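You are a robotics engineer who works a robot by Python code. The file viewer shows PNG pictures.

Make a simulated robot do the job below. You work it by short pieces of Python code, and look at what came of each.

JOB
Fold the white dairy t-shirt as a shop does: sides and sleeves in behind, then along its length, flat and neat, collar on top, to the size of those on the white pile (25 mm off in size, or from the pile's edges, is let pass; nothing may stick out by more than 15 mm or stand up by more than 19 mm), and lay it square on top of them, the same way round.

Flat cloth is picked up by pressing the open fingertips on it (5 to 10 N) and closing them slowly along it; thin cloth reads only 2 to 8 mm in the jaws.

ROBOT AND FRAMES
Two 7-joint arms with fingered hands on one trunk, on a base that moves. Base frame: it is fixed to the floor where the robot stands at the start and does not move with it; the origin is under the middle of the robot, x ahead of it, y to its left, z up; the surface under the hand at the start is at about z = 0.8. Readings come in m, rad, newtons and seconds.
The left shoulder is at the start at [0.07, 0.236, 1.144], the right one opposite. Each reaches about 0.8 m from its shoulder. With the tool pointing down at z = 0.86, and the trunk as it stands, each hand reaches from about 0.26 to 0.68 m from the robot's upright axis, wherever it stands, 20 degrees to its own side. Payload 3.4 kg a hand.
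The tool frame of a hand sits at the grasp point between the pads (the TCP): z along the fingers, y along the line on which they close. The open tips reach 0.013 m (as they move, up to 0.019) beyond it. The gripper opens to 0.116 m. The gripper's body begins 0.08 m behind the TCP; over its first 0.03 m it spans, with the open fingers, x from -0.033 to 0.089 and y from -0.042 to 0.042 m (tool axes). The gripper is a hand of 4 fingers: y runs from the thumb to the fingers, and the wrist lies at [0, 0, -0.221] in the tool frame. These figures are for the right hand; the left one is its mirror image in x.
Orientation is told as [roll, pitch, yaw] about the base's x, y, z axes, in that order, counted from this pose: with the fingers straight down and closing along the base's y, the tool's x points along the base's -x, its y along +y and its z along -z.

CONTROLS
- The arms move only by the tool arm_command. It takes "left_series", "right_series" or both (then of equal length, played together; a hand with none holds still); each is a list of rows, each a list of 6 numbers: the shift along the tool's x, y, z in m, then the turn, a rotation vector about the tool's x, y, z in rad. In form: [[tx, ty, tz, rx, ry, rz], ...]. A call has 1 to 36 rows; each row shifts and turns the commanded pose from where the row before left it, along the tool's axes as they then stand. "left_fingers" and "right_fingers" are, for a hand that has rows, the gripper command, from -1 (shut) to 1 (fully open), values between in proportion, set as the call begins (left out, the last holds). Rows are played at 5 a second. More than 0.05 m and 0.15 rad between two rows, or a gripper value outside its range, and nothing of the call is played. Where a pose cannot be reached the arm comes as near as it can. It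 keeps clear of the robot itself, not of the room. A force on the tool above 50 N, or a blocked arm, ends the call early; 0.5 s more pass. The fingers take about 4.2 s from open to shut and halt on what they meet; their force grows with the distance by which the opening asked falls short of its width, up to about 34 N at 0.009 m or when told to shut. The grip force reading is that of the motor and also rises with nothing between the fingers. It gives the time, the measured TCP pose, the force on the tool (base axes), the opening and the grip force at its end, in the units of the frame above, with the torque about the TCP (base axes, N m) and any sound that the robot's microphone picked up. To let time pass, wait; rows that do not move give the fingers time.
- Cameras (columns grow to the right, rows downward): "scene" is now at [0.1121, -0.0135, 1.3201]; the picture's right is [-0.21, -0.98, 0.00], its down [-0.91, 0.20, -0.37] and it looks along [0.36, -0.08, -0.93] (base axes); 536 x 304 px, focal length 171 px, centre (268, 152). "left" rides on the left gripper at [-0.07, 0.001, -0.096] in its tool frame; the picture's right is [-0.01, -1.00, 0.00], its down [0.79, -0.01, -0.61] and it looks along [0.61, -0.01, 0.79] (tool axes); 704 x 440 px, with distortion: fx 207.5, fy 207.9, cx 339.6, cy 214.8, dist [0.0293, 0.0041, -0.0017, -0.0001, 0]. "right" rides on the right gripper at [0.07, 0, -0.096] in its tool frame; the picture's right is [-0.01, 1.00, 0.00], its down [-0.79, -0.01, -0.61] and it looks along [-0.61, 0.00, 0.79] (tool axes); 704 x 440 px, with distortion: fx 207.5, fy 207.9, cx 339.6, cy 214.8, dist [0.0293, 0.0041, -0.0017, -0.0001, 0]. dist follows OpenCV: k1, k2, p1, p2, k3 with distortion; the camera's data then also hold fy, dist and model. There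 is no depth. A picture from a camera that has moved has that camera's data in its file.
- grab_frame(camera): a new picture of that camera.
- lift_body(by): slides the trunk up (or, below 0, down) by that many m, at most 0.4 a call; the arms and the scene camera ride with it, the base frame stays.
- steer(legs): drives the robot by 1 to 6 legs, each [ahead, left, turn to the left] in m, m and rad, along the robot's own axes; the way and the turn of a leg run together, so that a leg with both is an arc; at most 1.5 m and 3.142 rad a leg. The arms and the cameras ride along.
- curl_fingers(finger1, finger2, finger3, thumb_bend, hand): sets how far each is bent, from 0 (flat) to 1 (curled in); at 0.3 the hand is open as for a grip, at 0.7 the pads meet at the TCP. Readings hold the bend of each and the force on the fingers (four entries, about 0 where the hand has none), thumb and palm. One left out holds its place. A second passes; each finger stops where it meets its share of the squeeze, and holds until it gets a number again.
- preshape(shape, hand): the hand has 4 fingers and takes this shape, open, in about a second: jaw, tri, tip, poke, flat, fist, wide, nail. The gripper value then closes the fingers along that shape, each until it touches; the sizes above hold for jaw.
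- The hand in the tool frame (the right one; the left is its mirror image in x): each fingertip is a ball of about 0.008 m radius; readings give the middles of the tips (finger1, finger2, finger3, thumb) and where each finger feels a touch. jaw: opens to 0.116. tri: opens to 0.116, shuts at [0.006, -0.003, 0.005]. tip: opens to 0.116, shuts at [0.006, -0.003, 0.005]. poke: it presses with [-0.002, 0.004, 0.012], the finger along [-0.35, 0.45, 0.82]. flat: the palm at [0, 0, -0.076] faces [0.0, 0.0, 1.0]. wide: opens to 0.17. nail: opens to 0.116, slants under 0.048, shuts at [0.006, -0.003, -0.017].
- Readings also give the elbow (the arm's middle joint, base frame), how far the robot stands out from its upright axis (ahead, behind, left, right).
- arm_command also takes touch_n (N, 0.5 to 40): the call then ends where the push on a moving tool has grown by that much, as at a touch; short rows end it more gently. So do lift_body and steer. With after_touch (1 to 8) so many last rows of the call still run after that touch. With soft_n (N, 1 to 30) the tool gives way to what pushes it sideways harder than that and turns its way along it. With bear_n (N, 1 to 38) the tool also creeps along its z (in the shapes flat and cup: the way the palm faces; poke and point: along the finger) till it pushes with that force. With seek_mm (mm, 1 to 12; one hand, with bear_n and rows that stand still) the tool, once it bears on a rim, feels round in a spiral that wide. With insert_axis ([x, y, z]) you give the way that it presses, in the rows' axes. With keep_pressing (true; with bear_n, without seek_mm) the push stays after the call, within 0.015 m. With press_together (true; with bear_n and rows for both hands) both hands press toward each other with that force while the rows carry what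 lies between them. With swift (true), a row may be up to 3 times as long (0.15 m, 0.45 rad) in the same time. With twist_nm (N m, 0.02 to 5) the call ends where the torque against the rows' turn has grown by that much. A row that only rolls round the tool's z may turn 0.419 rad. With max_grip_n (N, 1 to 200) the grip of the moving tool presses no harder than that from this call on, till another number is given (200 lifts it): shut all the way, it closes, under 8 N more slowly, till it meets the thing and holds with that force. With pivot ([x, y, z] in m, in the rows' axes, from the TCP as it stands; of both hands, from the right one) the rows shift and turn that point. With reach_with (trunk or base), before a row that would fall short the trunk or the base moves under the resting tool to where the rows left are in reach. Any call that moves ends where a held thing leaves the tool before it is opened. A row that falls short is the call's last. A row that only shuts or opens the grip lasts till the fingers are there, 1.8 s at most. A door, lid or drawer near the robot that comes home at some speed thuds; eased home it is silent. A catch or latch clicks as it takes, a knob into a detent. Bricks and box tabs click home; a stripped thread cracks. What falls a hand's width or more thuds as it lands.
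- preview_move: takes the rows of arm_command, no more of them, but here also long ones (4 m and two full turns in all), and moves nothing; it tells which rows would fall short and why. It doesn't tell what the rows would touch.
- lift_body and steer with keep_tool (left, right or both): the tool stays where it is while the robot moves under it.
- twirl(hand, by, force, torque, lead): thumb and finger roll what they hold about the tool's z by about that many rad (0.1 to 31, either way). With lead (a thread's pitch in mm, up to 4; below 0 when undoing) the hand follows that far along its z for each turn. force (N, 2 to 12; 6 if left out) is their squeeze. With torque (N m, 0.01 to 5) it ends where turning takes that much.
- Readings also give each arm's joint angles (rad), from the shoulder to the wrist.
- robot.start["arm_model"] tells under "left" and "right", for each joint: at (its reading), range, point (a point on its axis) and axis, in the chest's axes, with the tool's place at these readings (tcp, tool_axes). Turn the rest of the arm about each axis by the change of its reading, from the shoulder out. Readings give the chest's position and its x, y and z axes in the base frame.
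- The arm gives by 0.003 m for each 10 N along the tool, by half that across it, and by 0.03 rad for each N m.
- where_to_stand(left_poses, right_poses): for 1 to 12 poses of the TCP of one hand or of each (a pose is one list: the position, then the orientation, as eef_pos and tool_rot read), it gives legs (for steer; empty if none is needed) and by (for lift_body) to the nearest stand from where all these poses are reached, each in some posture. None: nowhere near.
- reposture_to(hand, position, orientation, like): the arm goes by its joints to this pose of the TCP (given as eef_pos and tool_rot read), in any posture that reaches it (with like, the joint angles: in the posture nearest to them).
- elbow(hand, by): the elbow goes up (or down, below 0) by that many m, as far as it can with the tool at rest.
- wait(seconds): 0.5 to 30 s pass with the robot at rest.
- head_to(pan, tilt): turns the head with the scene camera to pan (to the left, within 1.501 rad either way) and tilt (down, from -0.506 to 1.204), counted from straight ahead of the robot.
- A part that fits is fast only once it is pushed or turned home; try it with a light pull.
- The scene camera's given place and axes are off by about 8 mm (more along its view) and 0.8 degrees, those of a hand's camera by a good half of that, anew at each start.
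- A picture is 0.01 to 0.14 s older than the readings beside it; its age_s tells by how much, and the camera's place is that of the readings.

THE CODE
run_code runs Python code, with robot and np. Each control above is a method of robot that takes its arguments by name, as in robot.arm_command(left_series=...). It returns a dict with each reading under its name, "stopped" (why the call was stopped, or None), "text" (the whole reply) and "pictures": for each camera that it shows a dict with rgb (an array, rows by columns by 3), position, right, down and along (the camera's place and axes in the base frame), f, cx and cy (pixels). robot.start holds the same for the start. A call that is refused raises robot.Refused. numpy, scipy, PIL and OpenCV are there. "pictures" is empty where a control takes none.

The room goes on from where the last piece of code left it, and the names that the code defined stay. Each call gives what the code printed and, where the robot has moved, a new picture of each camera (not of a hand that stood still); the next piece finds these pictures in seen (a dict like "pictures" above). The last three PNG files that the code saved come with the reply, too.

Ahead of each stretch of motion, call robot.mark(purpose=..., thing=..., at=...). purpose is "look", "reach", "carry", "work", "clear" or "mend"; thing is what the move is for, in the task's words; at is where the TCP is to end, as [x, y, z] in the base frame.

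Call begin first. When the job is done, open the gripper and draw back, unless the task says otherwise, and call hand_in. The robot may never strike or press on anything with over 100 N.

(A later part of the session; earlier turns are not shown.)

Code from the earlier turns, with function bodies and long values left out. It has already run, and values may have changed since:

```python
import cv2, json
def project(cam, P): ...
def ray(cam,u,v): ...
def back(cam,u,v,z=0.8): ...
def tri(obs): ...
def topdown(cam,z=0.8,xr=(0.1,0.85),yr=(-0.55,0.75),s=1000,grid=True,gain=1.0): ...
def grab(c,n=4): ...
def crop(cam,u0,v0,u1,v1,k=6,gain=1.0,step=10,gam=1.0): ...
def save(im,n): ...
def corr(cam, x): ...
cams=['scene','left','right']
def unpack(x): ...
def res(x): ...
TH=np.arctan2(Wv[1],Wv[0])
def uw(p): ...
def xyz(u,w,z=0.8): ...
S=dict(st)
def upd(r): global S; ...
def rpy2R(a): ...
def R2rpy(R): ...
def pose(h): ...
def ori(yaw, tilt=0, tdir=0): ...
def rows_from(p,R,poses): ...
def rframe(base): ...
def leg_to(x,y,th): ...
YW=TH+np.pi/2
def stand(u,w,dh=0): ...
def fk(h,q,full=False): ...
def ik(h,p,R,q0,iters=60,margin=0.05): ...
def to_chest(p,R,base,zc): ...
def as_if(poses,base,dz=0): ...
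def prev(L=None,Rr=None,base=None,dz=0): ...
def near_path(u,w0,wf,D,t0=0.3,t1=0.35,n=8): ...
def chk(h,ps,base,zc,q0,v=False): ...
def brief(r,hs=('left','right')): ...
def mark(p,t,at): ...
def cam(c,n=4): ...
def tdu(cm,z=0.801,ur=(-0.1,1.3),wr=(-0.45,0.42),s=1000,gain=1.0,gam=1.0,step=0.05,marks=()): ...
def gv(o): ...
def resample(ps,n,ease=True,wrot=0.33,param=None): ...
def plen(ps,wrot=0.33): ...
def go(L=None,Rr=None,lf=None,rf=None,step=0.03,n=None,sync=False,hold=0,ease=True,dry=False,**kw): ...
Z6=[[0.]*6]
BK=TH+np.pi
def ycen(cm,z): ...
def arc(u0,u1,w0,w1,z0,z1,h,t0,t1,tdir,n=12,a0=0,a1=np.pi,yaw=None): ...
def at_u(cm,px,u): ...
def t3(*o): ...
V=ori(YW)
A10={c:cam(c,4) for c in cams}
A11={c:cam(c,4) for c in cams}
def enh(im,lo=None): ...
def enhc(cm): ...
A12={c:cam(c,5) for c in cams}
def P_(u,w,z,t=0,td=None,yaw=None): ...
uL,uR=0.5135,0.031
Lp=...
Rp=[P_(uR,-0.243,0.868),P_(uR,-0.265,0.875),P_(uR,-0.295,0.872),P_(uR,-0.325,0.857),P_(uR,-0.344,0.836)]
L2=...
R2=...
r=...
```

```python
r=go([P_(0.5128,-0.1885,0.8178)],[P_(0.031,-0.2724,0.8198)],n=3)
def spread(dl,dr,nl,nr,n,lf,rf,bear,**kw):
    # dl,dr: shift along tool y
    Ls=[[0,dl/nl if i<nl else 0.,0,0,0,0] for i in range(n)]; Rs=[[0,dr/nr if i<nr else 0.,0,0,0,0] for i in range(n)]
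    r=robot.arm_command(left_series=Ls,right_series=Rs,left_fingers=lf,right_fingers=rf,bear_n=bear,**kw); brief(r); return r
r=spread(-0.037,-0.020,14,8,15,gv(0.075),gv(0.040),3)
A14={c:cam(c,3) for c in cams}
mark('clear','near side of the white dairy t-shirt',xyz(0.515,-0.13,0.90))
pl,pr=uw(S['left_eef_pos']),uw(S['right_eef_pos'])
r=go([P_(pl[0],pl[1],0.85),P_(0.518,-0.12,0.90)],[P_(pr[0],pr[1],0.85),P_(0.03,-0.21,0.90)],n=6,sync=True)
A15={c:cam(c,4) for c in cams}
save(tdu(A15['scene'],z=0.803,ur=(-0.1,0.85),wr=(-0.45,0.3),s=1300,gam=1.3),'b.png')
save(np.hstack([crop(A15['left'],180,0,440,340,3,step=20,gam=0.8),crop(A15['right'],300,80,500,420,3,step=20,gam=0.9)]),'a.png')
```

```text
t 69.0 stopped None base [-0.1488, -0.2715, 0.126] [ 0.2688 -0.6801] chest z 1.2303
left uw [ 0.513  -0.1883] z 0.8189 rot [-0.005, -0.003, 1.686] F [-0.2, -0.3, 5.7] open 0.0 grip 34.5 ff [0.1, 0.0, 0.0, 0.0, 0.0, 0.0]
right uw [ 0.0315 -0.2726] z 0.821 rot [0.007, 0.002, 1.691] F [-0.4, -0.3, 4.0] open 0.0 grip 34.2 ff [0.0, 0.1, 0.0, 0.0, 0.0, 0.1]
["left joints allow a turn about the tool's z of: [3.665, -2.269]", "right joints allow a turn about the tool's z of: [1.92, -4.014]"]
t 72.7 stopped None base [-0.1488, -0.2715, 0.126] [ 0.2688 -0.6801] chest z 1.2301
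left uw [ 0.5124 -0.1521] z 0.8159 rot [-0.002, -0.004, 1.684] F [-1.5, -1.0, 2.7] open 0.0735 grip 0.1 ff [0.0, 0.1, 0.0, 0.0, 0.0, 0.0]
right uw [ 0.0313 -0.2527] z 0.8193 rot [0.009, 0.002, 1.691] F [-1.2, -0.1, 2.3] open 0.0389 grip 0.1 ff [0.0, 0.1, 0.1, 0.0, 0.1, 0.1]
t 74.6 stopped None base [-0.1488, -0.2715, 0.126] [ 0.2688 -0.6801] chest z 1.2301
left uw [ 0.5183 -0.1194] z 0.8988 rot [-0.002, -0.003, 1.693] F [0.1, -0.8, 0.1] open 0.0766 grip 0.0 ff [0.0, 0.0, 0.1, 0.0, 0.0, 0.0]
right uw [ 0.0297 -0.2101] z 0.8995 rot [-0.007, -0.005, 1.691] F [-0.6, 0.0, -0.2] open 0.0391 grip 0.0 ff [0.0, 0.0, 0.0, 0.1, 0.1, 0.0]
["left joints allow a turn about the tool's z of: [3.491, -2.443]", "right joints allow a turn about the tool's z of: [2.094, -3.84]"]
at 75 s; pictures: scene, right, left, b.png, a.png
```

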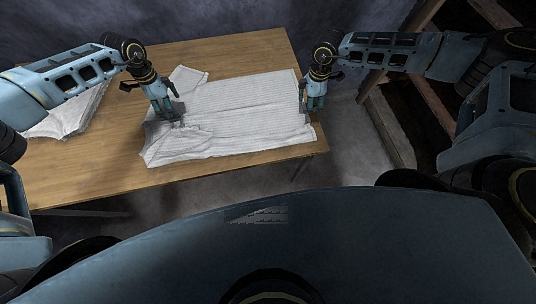

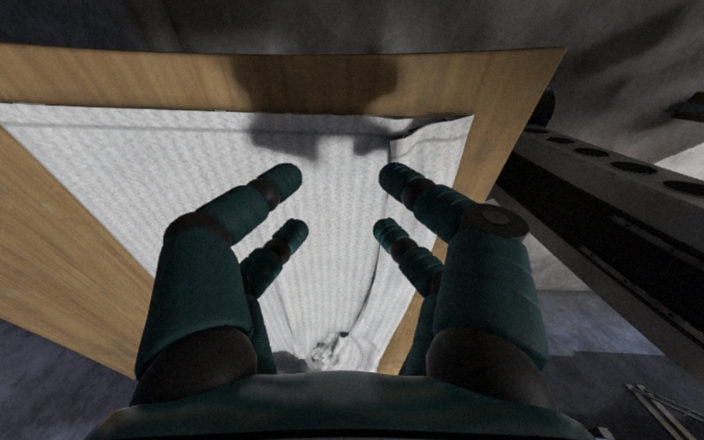

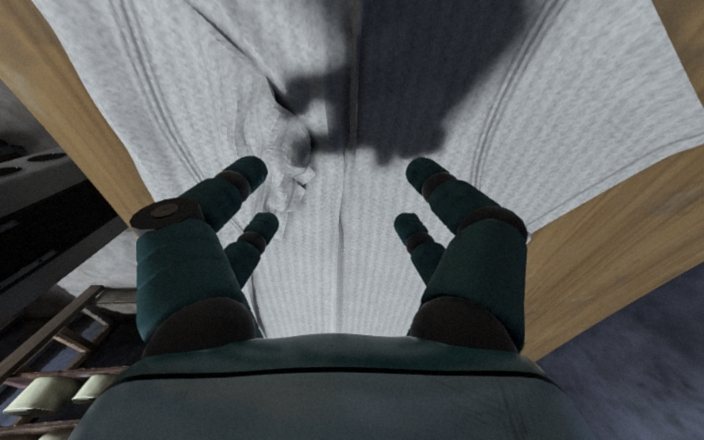

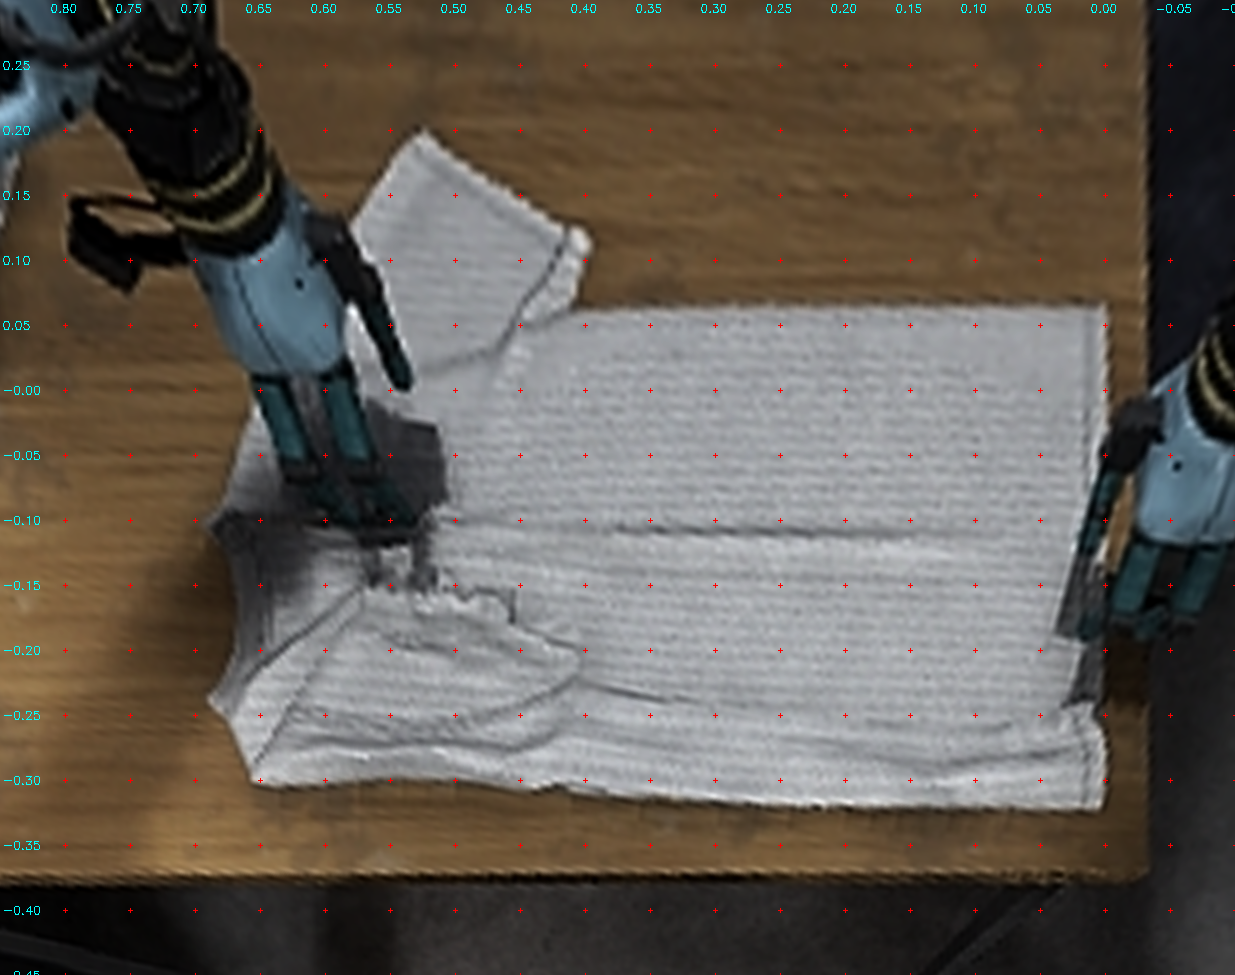

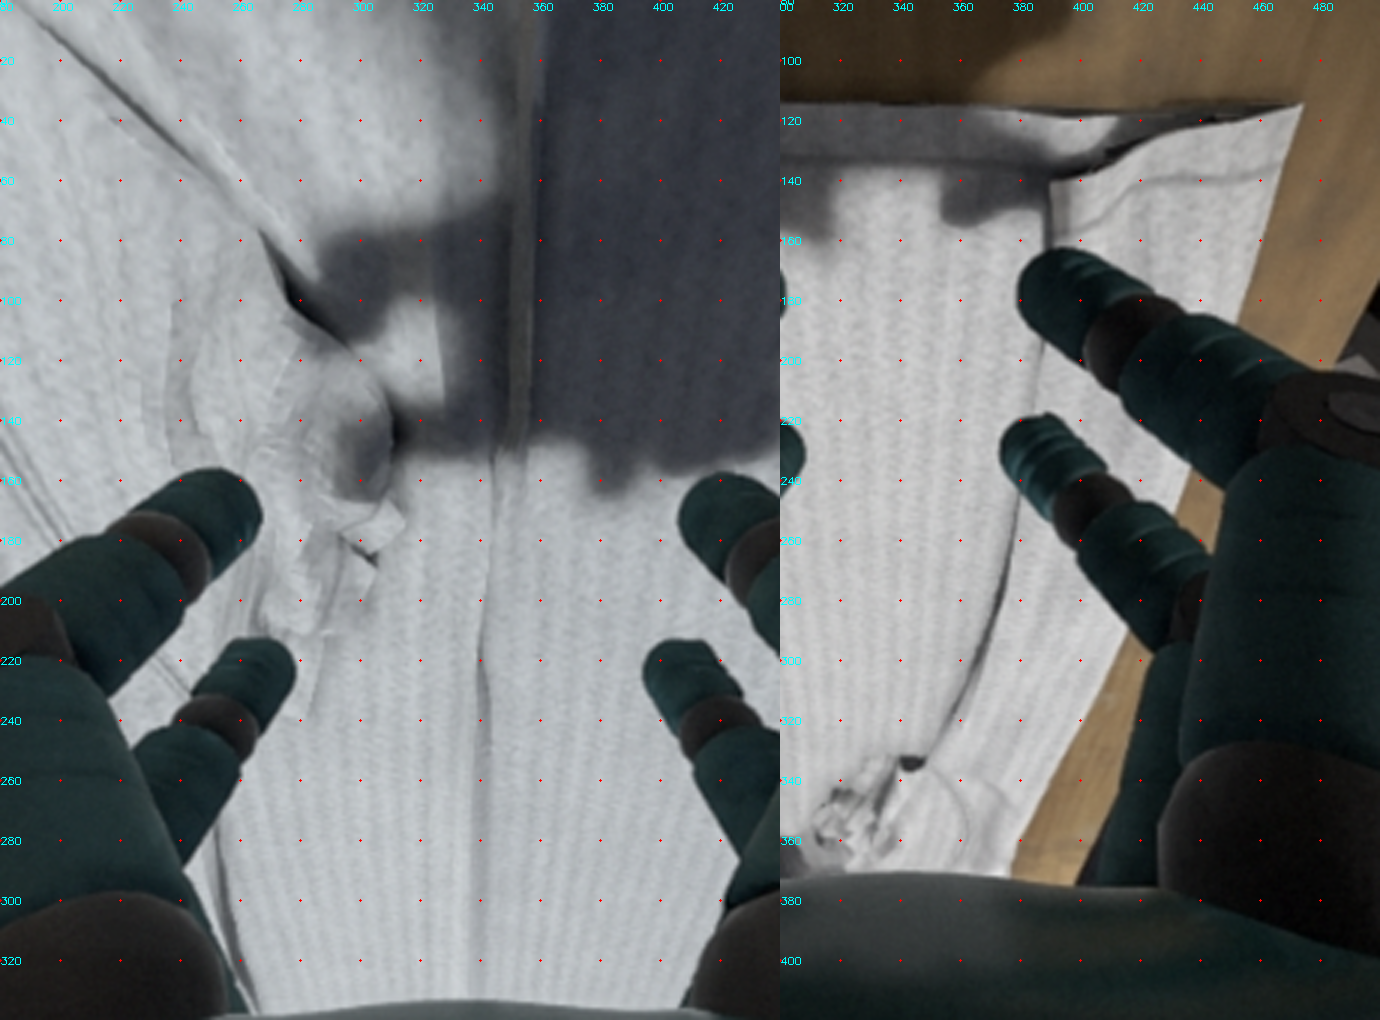

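```python
A15={c:cam(c,10) for c in cams}
save(crop(A15['left'],215,50,345,250,5,step=10,gam=1.6,gain=1.15),'a.png')
save(crop(A15['right'],295,322,385,378,12,step=10,gam=1.5,gain=1.1),'b.png')
save(crop(A15['scene'],135,112,230,172,12,step=10,gam=1.6,gain=1.15),'c.png')
```

```text
at 75 s; pictures: a.png, b.png, c.png
```

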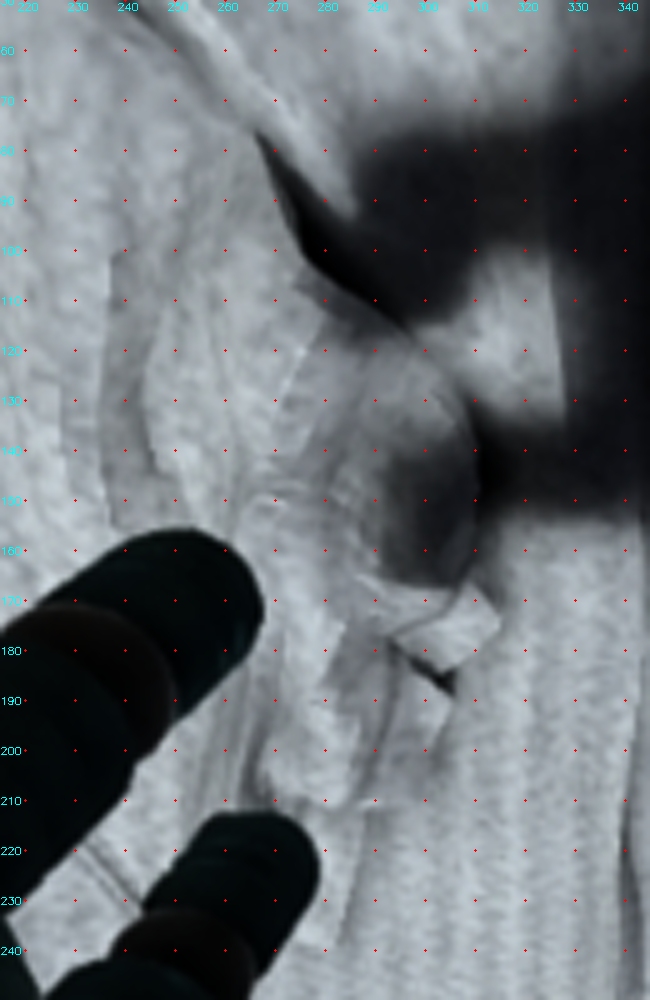

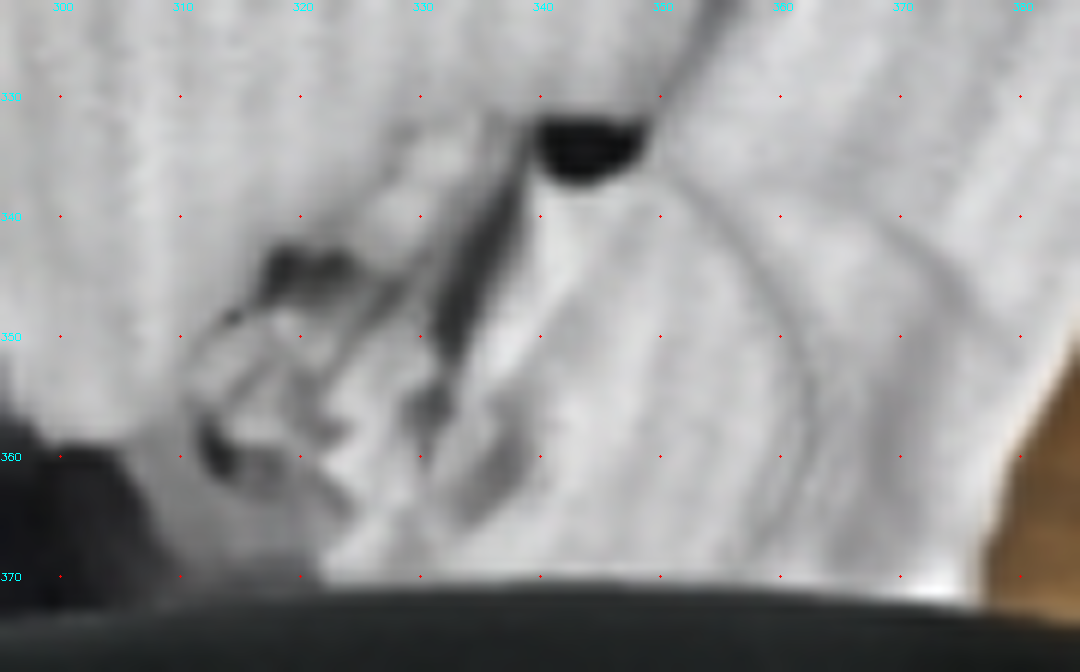

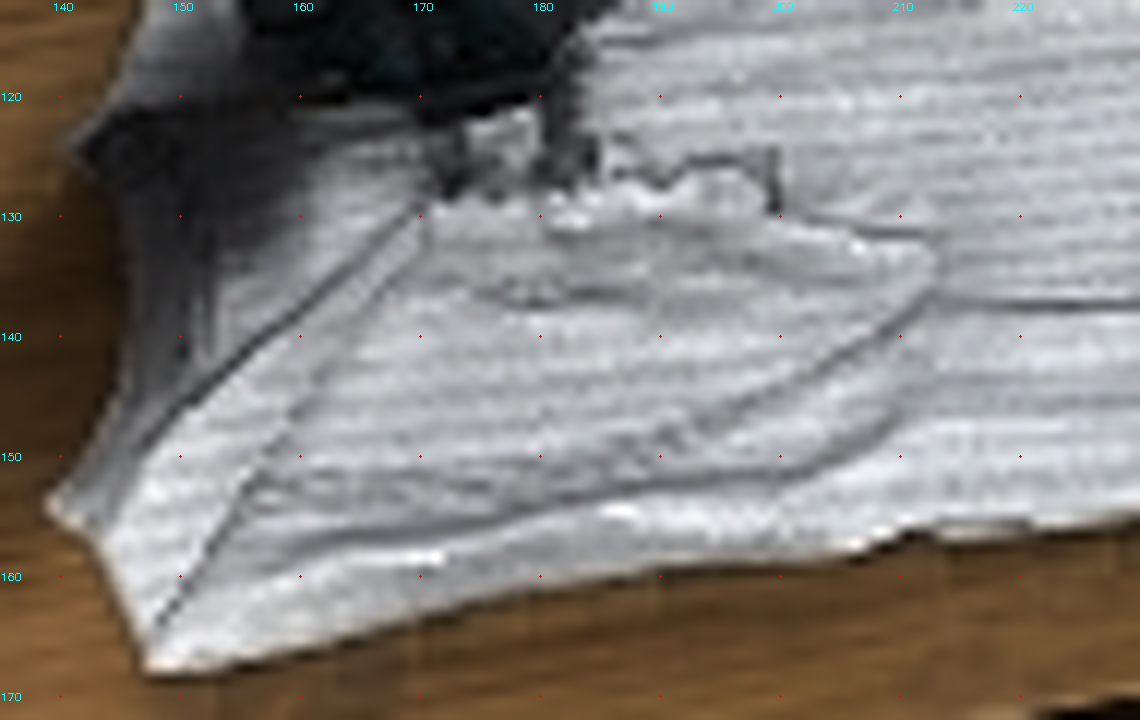

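```python
mark('reach','far sleeve and hem corner of the white dairy t-shirt',xyz(0.51,0.17,0.90))
leg=leg_to(*stand(0.305,-0.41)); print(leg)
r=robot.steer(legs=[leg]); brief(r)
A16={c:cam(c,4) for c in cams}
save(np.hstack([tdu(A16['left'],z=0.802,ur=(0.42,0.62),wr=(0.04,0.24),s=3500,step=0.02,gam=0.7),tdu(A16['right'],z=0.802,ur=(-0.06,0.14),wr=(-0.06,0.14),s=3500,step=0.02,gam=0.7)]),'a.png')
save(tdu(A16['scene'],z=0.803,ur=(-0.1,0.85),wr=(-0.35,0.3),s=1300,gam=1.3),'b.png')
```

```text
[0.27015601870004524, 0.03550759665401557, -0.004827799250591805]
t 77.3 stopped None base [0.1115, -0.2015, 0.122] [ 0.3069 -0.4132] chest z 1.2301
left uw [0.5538 0.1484] z 0.8983 rot [0.0, -0.003, 1.691] F [-0.1, -0.7, 0.3] open 0.0766 grip 0.2 ff [0.1, 0.0, 0.1, 0.0, 0.0, 0.1]
right uw [0.0657 0.0561] z 0.8986 rot [-0.005, -0.005, 1.689] F [-0.6, 0.4, 0.7] open 0.0391 grip 0.0 ff [0.0, 0.0, 0.0, 0.0, 0.0, 0.0]
at 77 s; pictures: scene, right, left, a.png, b.png
```

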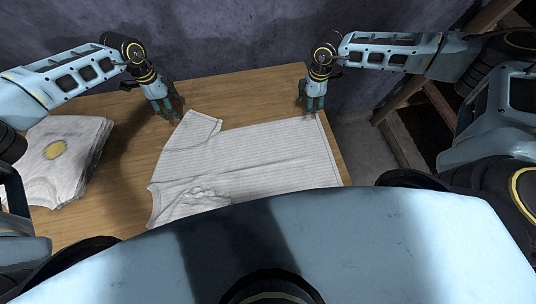

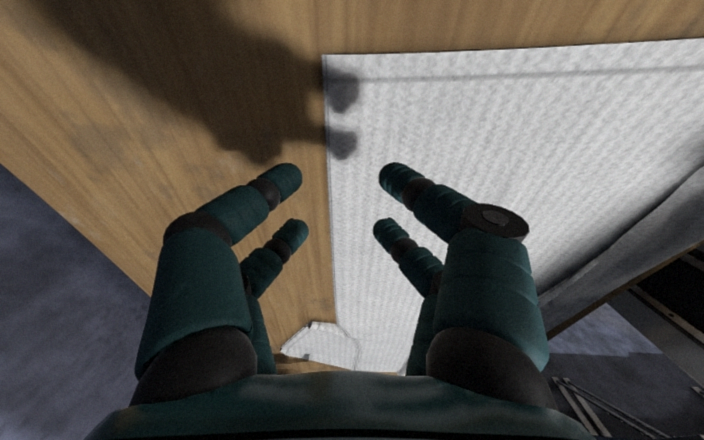

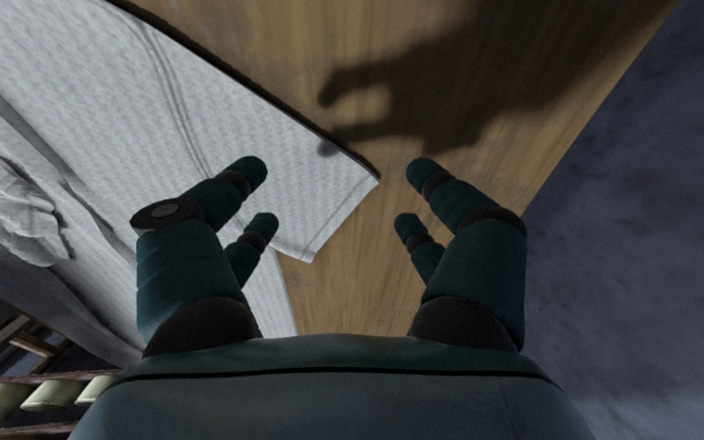

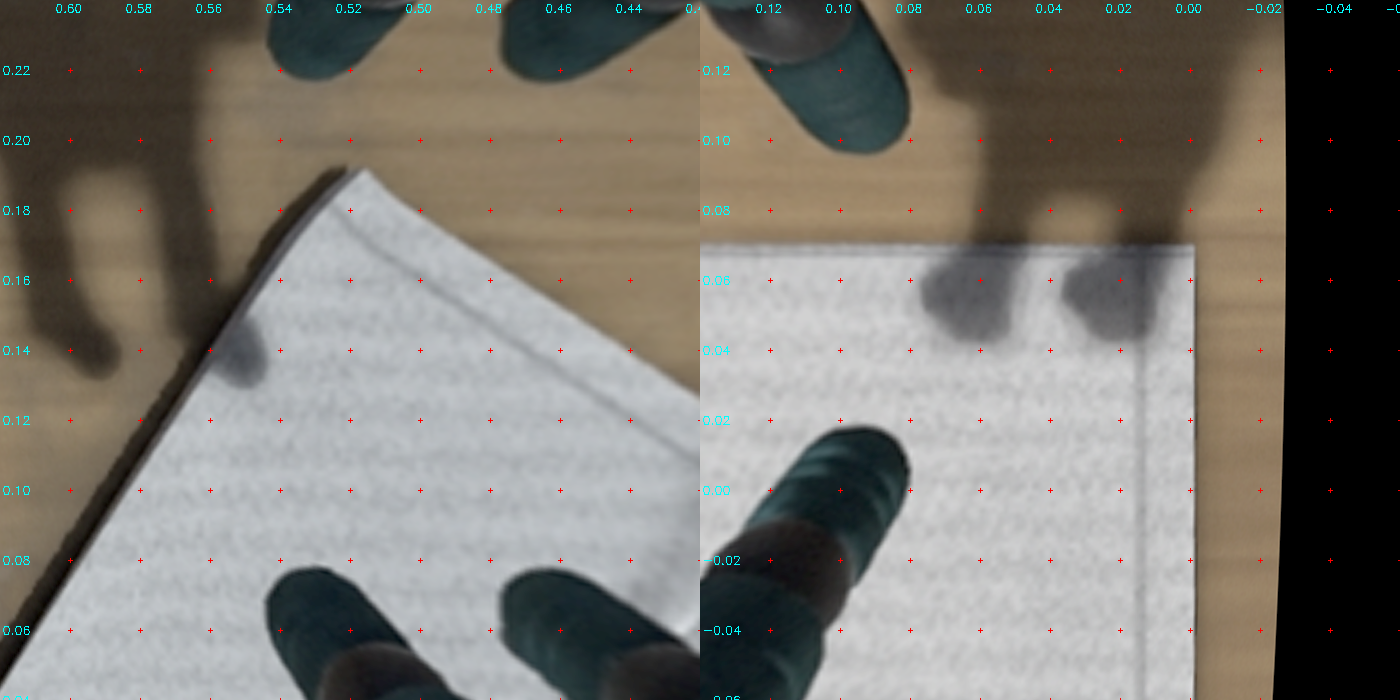

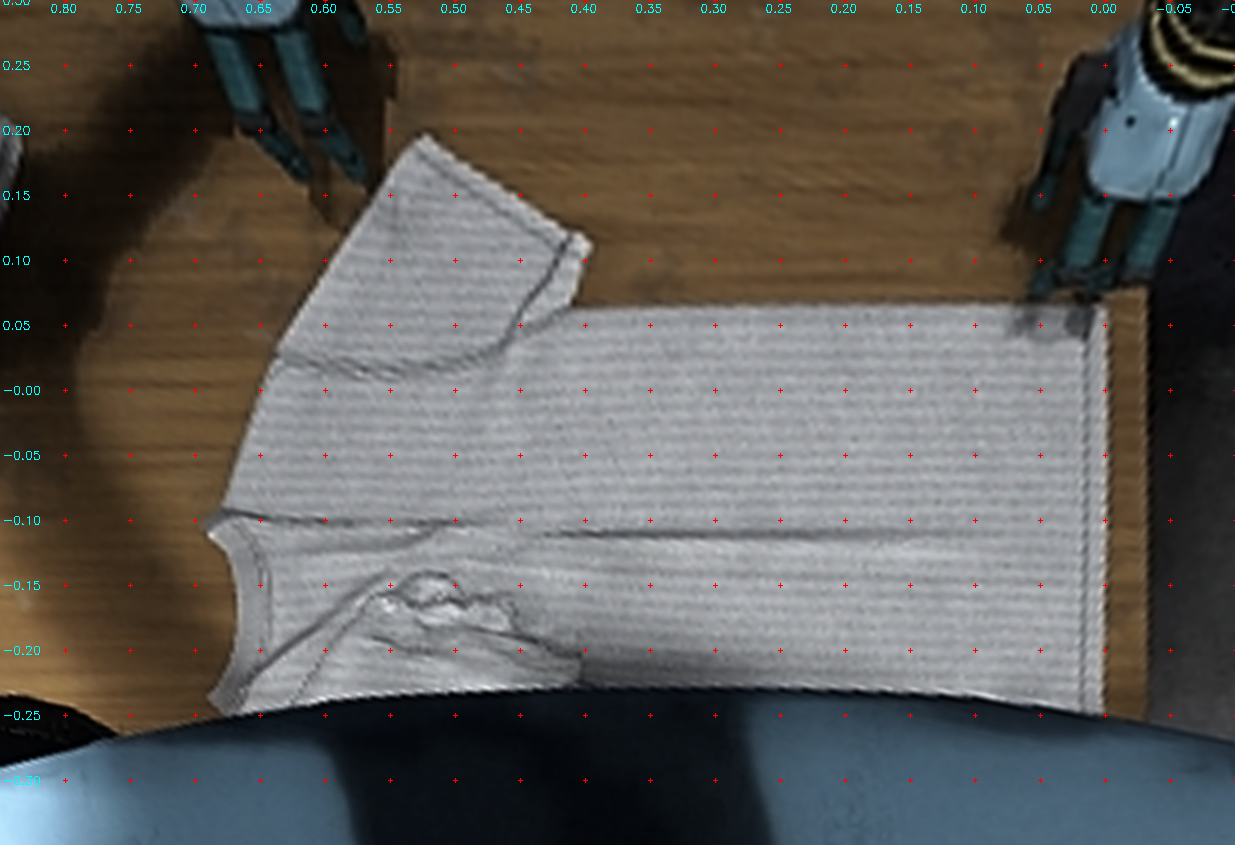

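```python
mark('reach','far sleeve and hem corner of the white dairy t-shirt',xyz(0.5005,0.164,0.815))
r=go([P_(0.505,0.163,0.85),P_(0.5005,0.164,0.8175)],[P_(0.028,0.048,0.85),P_(0.025,0.047,0.8185)],lf=gv(0.024),rf=gv(0.023),n=11,sync=True)
r=robot.arm_command(left_series=Z6*6,right_series=Z6*6,bear_n=7,keep_pressing=True); brief(r)
B2={c:cam(c,2) for c in ('left','right')}
save(np.hstack([crop(B2['left'],270,120,420,290,4,step=20,gam=0.6),crop(B2['right'],270,120,420,290,4,step=20,gam=0.6)]),'a.png')
```

```text
t 80.7 stopped None base [0.1117, -0.2014, 0.122] [ 0.3069 -0.413 ] chest z 1.2301
left uw [0.5005 0.1629] z 0.8176 rot [-0.002, -0.003, 1.691] F [-0.1, -0.5, 0.9] open 0.0248 grip 0.0 ff [0.0, 0.1, 0.0, 0.0, 0.0, 0.0]
right uw [0.0244 0.0465] z 0.8184 rot [-0.003, 0.004, 1.689] F [-0.3, 0.2, 0.9] open 0.0223 grip 0.0 ff [0.0, 0.0, 0.1, 0.0, 0.1, 0.0]
["left joints allow a turn about the tool's z of: [3.491, -2.443]", "right joints allow a turn about the tool's z of: [2.269, -3.665]"]
t 82.5 stopped None base [0.1117, -0.2014, 0.122] [ 0.3069 -0.413 ] chest z 1.2303
left uw [0.5003 0.1629] z 0.8149 rot [-0.002, -0.005, 1.689] F [-0.2, -0.5, 8.7] open 0.0227 grip 0.0 ff [0.1, 0.0, 0.1, 0.0, 0.0, 0.1]
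right uw [0.0244 0.0457] z 0.815 rot [-0.003, 0.004, 1.689] F [0.2, 0.2, 7.2] open 0.0223 grip 0.2 ff [0.0, 0.0, 0.0, 0.1, 0.1, 0.0]
at 83 s; pictures: scene, right, left, a.png
```

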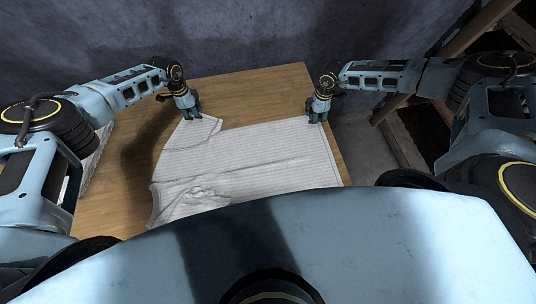

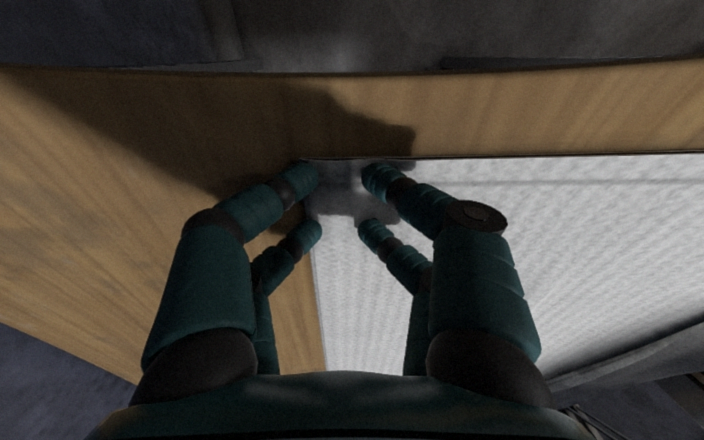

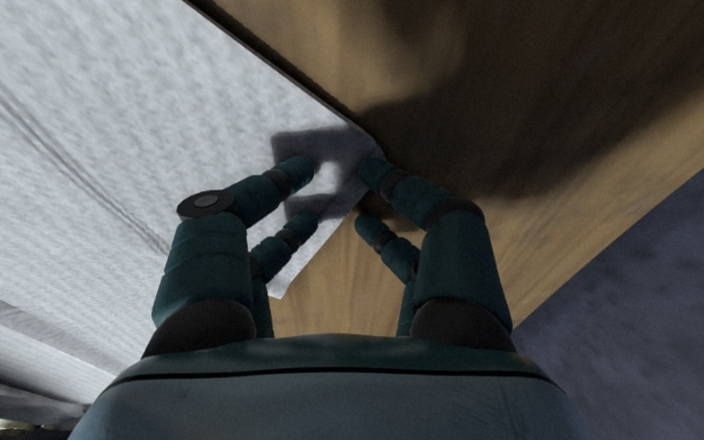

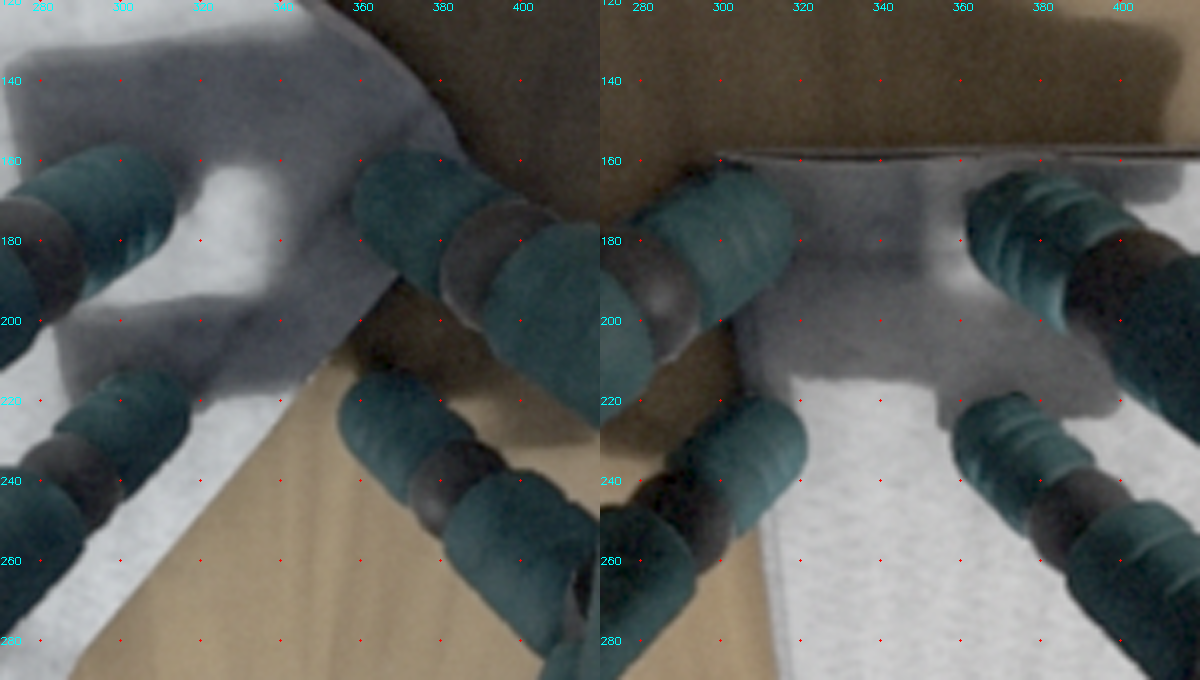

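```python
mark('work','pinch the far sleeve and hem corner of the white dairy t-shirt',xyz(0.5003,0.174,0.815))
r=spread(-0.011,-0.009,5,5,7,-1,-1,7)
B3={c:cam(c,3) for c in ('left','right')}
print(S['left_fingertips'],S['right_fingertips'])
save(np.hstack([crop(B3['left'],270,120,420,290,4,step=20,gam=0.6),crop(B3['right'],270,120,420,290,4,step=20,gam=0.6)]),'a.png')
Lp=[P_(0.503,0.182,0.824,0.03,TH),P_(0.509,0.200,0.828,0.12,TH)]
Rp=[P_(0.0244,0.060,0.824),P_(0.0244,0.072,0.828)]
go(Lp,Rp,n=5,sync=True,dry=True)
r=go(Lp,Rp,n=5,sync=True)
A17={c:cam(c,4) for c in cams}
save(tdu(A17['scene'],z=0.803,ur=(-0.1,0.85),wr=(-0.35,0.3),s=1300,gam=1.3),'b.png')
```

```text
t 84.7 stopped None base [0.1117, -0.2014, 0.122] [ 0.3069 -0.413 ] chest z 1.2301
left uw [0.5006 0.1733] z 0.8153 rot [-0.002, -0.005, 1.689] F [-1.0, -0.6, 5.8] open 0.0 grip 33.8 ff [0.0, 0.0, 0.1, 0.0, 0.0, 0.0]
right uw [0.0249 0.0543] z 0.816 rot [-0.002, 0.0, 1.689] F [-2.9, 0.1, 6.8] open 0.0 grip 33.6 ff [0.0, 0.0, 0.0, 0.0, 0.0, 0.0]
[[-0.019, 0.0109, 0.0057], [0.019, 0.0048, 0.0053], [0.019, -0.0039, 0.005], [-0.0182, -0.0043, 0.0048]] [[0.018, 0.0087, 0.0052], [-0.0191, 0.0084, 0.0055], [-0.0187, -0.0065, 0.006], [0.0188, -0.0009, 0.0038]]
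5 every row is in reach
t 86.1 stopped None base [0.1117, -0.2014, 0.122] [ 0.3069 -0.413 ] chest z 1.2301
left uw [0.5086 0.2005] z 0.8259 rot [-0.119, 0.002, 1.696] F [-0.4, -0.8, -0.1] open 0.0 grip 33.8 ff [0.0, 0.0, 0.1, 0.0, 0.1, 0.1]
right uw [0.0243 0.0724] z 0.8258 rot [0.002, -0.002, 1.698] F [-1.5, 0.4, 0.4] open 0.0 grip 33.8 ff [0.0, 0.1, 0.1, 0.1, 0.1, 0.0]
["left joints allow a turn about the tool's z of: [3.491, -2.443]", "right joints allow a turn about the tool's z of: [2.269, -3.665]"]
at 87 s; pictures: scene, right, left, a.png, b.png
```

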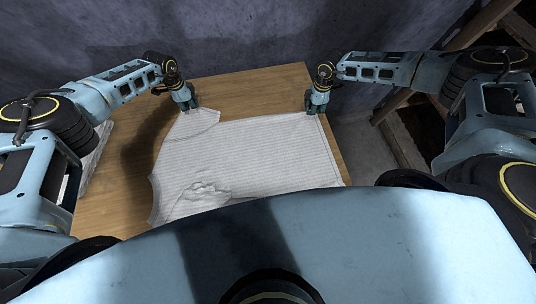

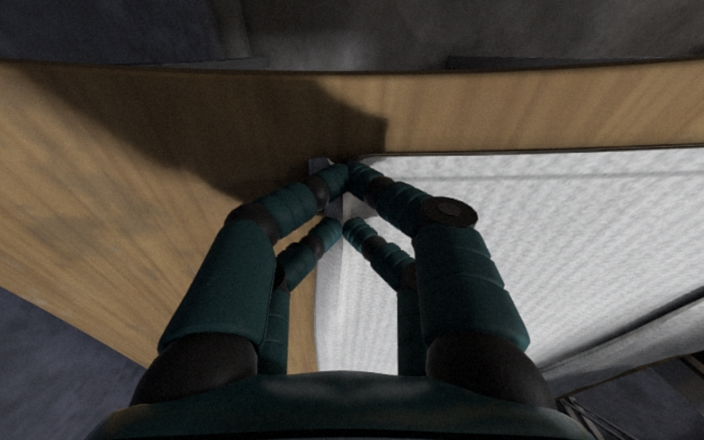

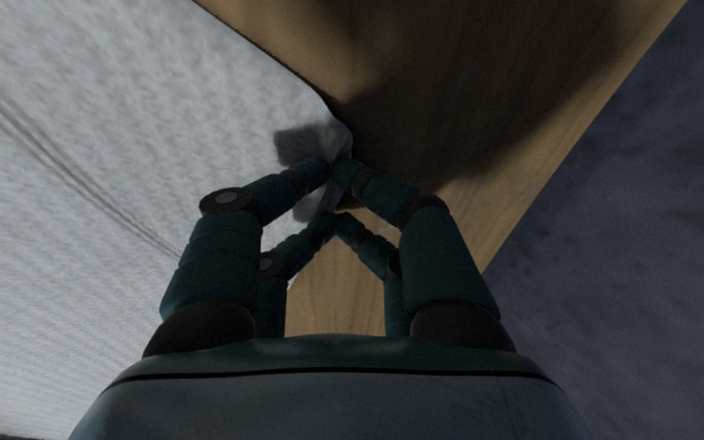

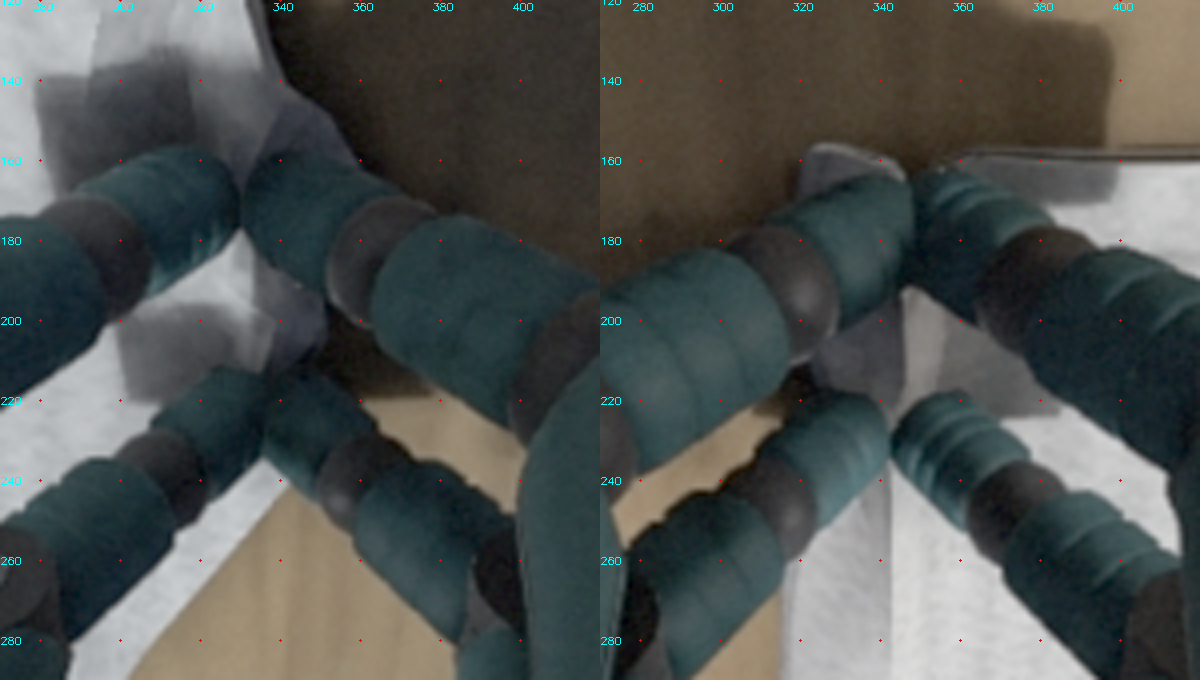

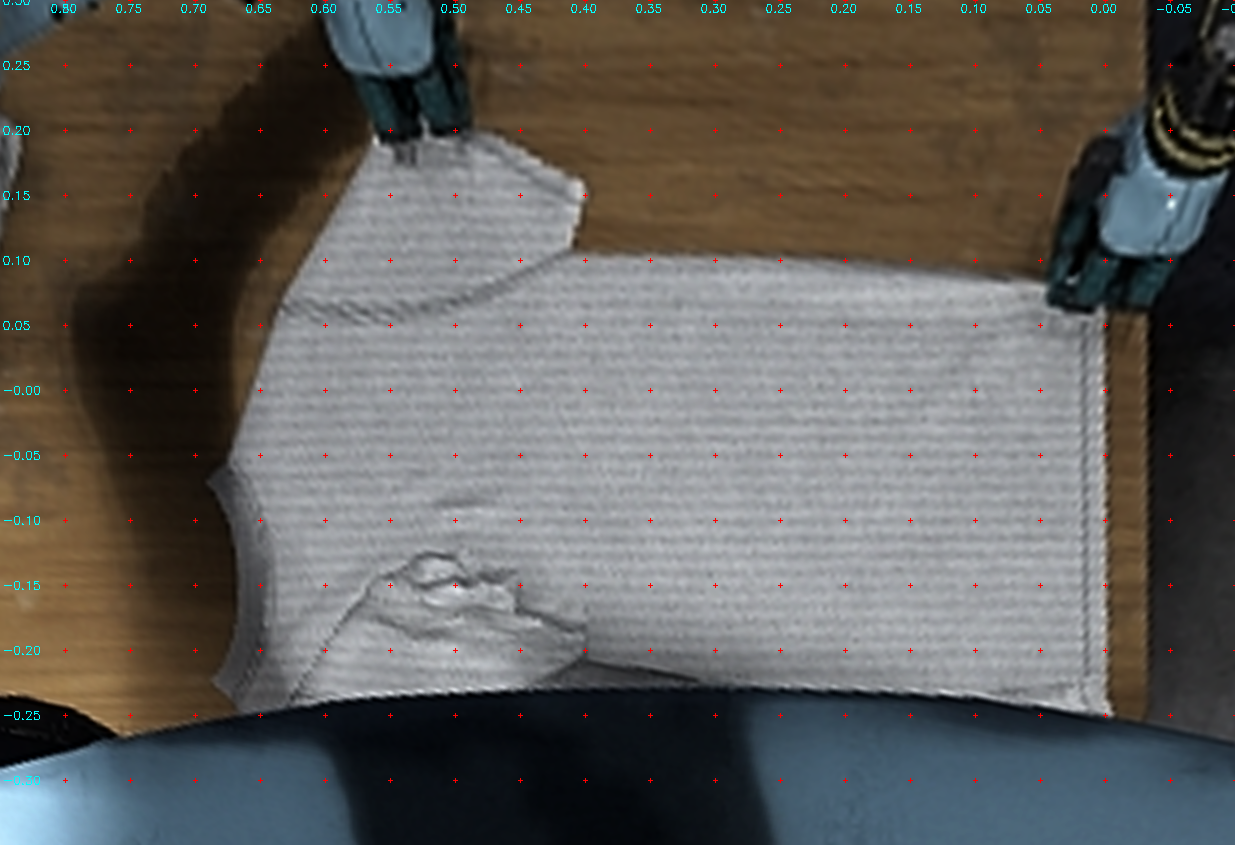

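```python
uL,uR=0.5086,0.0245
def arc2(u,wc,rw,rz,zb,angs,tilts): return [P_(u,wc+rw*np.cos(a),zb+rz*np.sin(a),t,TH) for a,t in zip(angs,tilts)]
a1=np.radians([20,35,50,65,78,90]); a2=np.radians([103,116,130,144,157])
Lp=arc2(uL,-0.009,0.209,0.186,0.81,a1,np.linspace(0.14,0.3,6))
Rp=arc2(uR,-0.009,0.081,0.050,0.822,a1,np.linspace(0.05,0.35,6))
L2=arc2(uL,-0.009,0.186,0.180,0.816,a2,np.linspace(0.35,0.56,5))+[P_(uL,-0.190,0.843,0.6,TH)]
R2=arc2(uR,-0.009,0.072,0.049,0.823,a2,np.linspace(0.42,0.68,5))+[P_(uR,-0.080,0.827,0.72,TH)]
ok='every row' in go(Lp,Rp,step=0.024,sync=True,dry=True)['text']
if ok:
    mark('work','fold the far side and sleeve of the white dairy t-shirt in',L2[-1][0])
    r=go(Lp,Rp,step=0.024,sync=True)
    r=robot.steer(legs=[[-0.16,0,0]],keep_tool='both'); brief(r)
    if 'every row' in go(L2,R2,step=0.022,sync=True,dry=True)['text']:
        r=go(L2,R2,step=0.022,sync=True)
    A18={c:cam(c,4) for c in cams}
    save(tdu(A18['scene'],z=0.805,ur=(-0.1,0.85),wr=(-0.42,0.15),s=1300,gam=1.3),'b.png')
```

```text
13 every row is in reach
t 92.3 stopped None base [0.1117, -0.2014, 0.122] [ 0.3069 -0.413 ] chest z 1.2302
left uw [ 0.5098 -0.0098] z 0.9961 rot [-0.302, 0.005, 1.691] F [0.5, -1.0, -1.0] open 0.0 grip 34.4 ff [0.0, 0.1, 0.0, 0.1, 0.0, 0.0]
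right uw [ 0.0255 -0.0092] z 0.8722 rot [-0.351, 0.0, 1.688] F [0.0, -0.4, 1.3] open 0.0 grip 33.9 ff [0.0, 0.1, 0.0, 0.0, 0.0, 0.0]
["left joints allow a turn about the tool's z of: [4.189, -1.745]", "right joints allow a turn about the tool's z of: [1.92, -4.189]"]
t 96.3 stopped None base [-0.0457, -0.2252, 0.128] [ 0.3023 -0.5721] chest z 1.2302
left uw [ 0.5105 -0.0079] z 0.9955 rot [-0.298, 0.005, 1.693] F [0.0, -1.0, -1.0] open 0.0 grip 35.0 ff [0.1, 0.0, 0.0, 0.0, 0.1, 0.0]
right uw [ 0.0258 -0.0065] z 0.8716 rot [-0.349, 0.0, 1.688] F [-0.6, -0.3, 1.3] open 0.0 grip 34.0 ff [0.0, 0.0, 0.0, 0.0, 0.1, 0.0]
12 left hand would fall short: row 12 (row 12: joint 3, 5 at its end (1 is at the shoulder); short by 0.014 m and 0.017 rad; another posture of the arm reaches the last pose; with reach_with the robot looks for a place from which the rows are in reach)
right hand would fall short: row 11 (row 11: joint 5 at its end (1 is at the shoulder); short by 0.006 m and 0.017 rad; another posture of the arm reaches the last pose; with reach_with the robot looks for a place from which the rows are in reach)
at 98 s; pictures: scene, right, left, b.png
```

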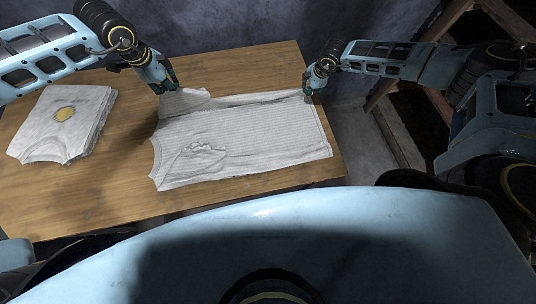

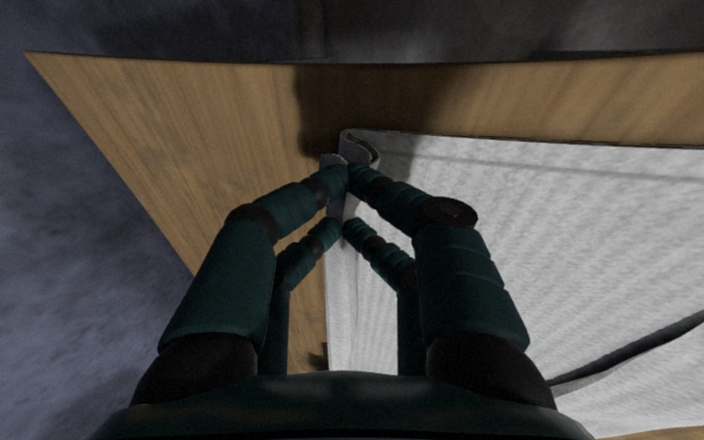

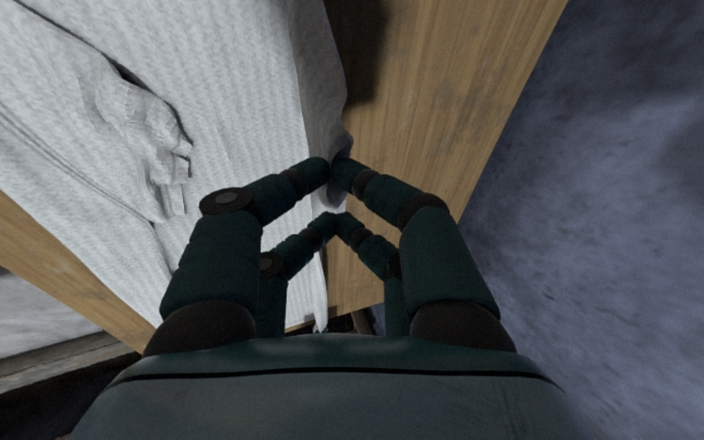

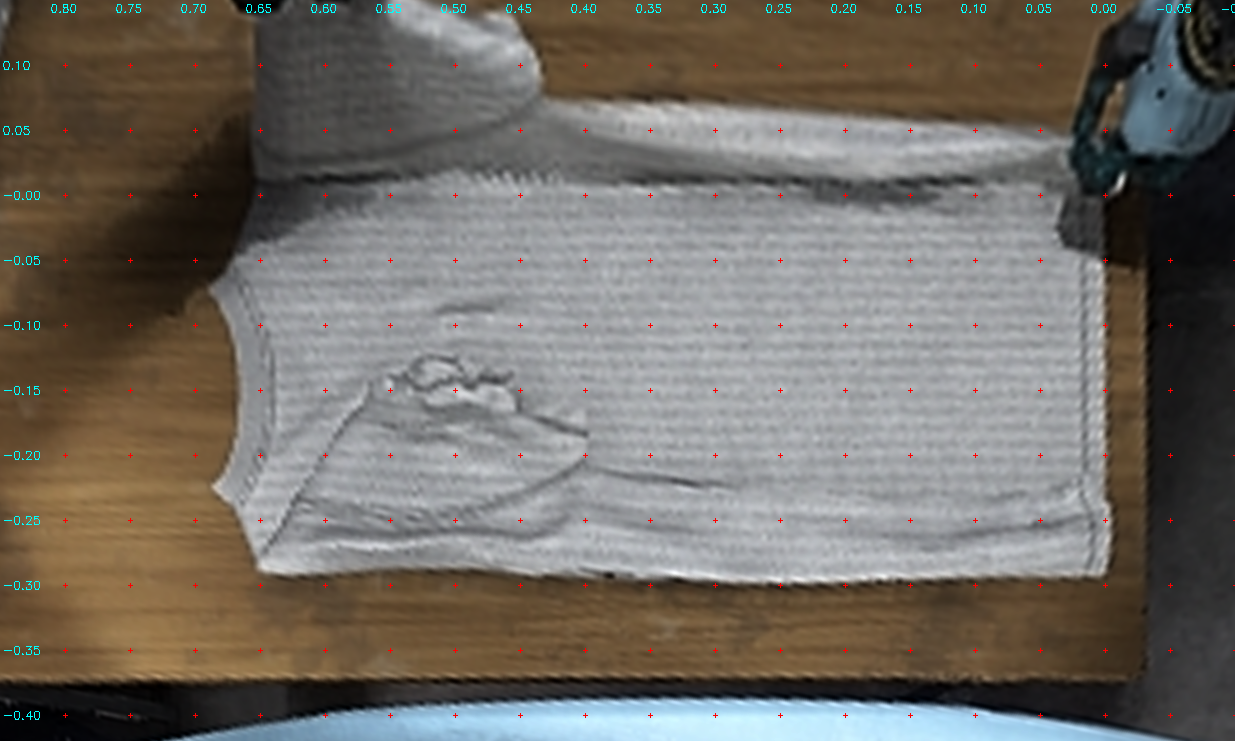

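```python
for tl,tr in ((0.5,0.62),(0.42,0.55),(0.35,0.48)):
    L2=arc2(uL,-0.009,0.186,0.180,0.816,a2,np.linspace(0.32,tl,6)[:5])+[P_(uL,-0.190,0.843,tl,TH)]
    R2=arc2(uR,-0.009,0.072,0.049,0.823,a2,np.linspace(0.38,tr,6)[:5])+[P_(uR,-0.080,0.827,tr,TH)]
    if 'every row' in go(L2,R2,step=0.022,sync=True,dry=True)['text']:
        print(tl,tr); r=go(L2,R2,step=0.022,sync=True); break
print(S['left_joint angles'],S['right_joint angles'])
A18={c:cam(c,4) for c in cams}
save(tdu(A18['scene'],z=0.805,ur=(-0.1,0.85),wr=(-0.42,0.15),s=1300,gam=1.3),'b.png')
```

```text
12 every row is in reach
0.5 0.62
t 102.6 stopped None base [-0.0456, -0.2252, 0.128] [ 0.3023 -0.572 ] chest z 1.2305
left uw [ 0.5091 -0.1902] z 0.8433 rot [-0.499, 0.004, 1.695] F [0.6, -0.1, -1.2] open 0.0 grip 34.0 ff [0.1, 0.0, 0.0, 0.0, 0.0, 0.0]
right uw [ 0.025  -0.0809] z 0.827 rot [-0.621, -0.002, 1.691] F [0.0, -0.5, 2.3] open 0.0 grip 33.9 ff [0.0, 0.1, 0.0, 0.0, 0.1, 0.0]
["left joints allow a turn about the tool's z of: [4.887, -1.571]", "right joints allow a turn about the tool's z of: [1.745, -4.712]"]
[1.295, 1.098, -2.073, 2.328, -2.773, 1.124, 1.641] [1.148, 1.162, -1.841, 1.974, -2.756, 0.808, 1.414]
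at 104 s; pictures: scene, right, left, b.png
```

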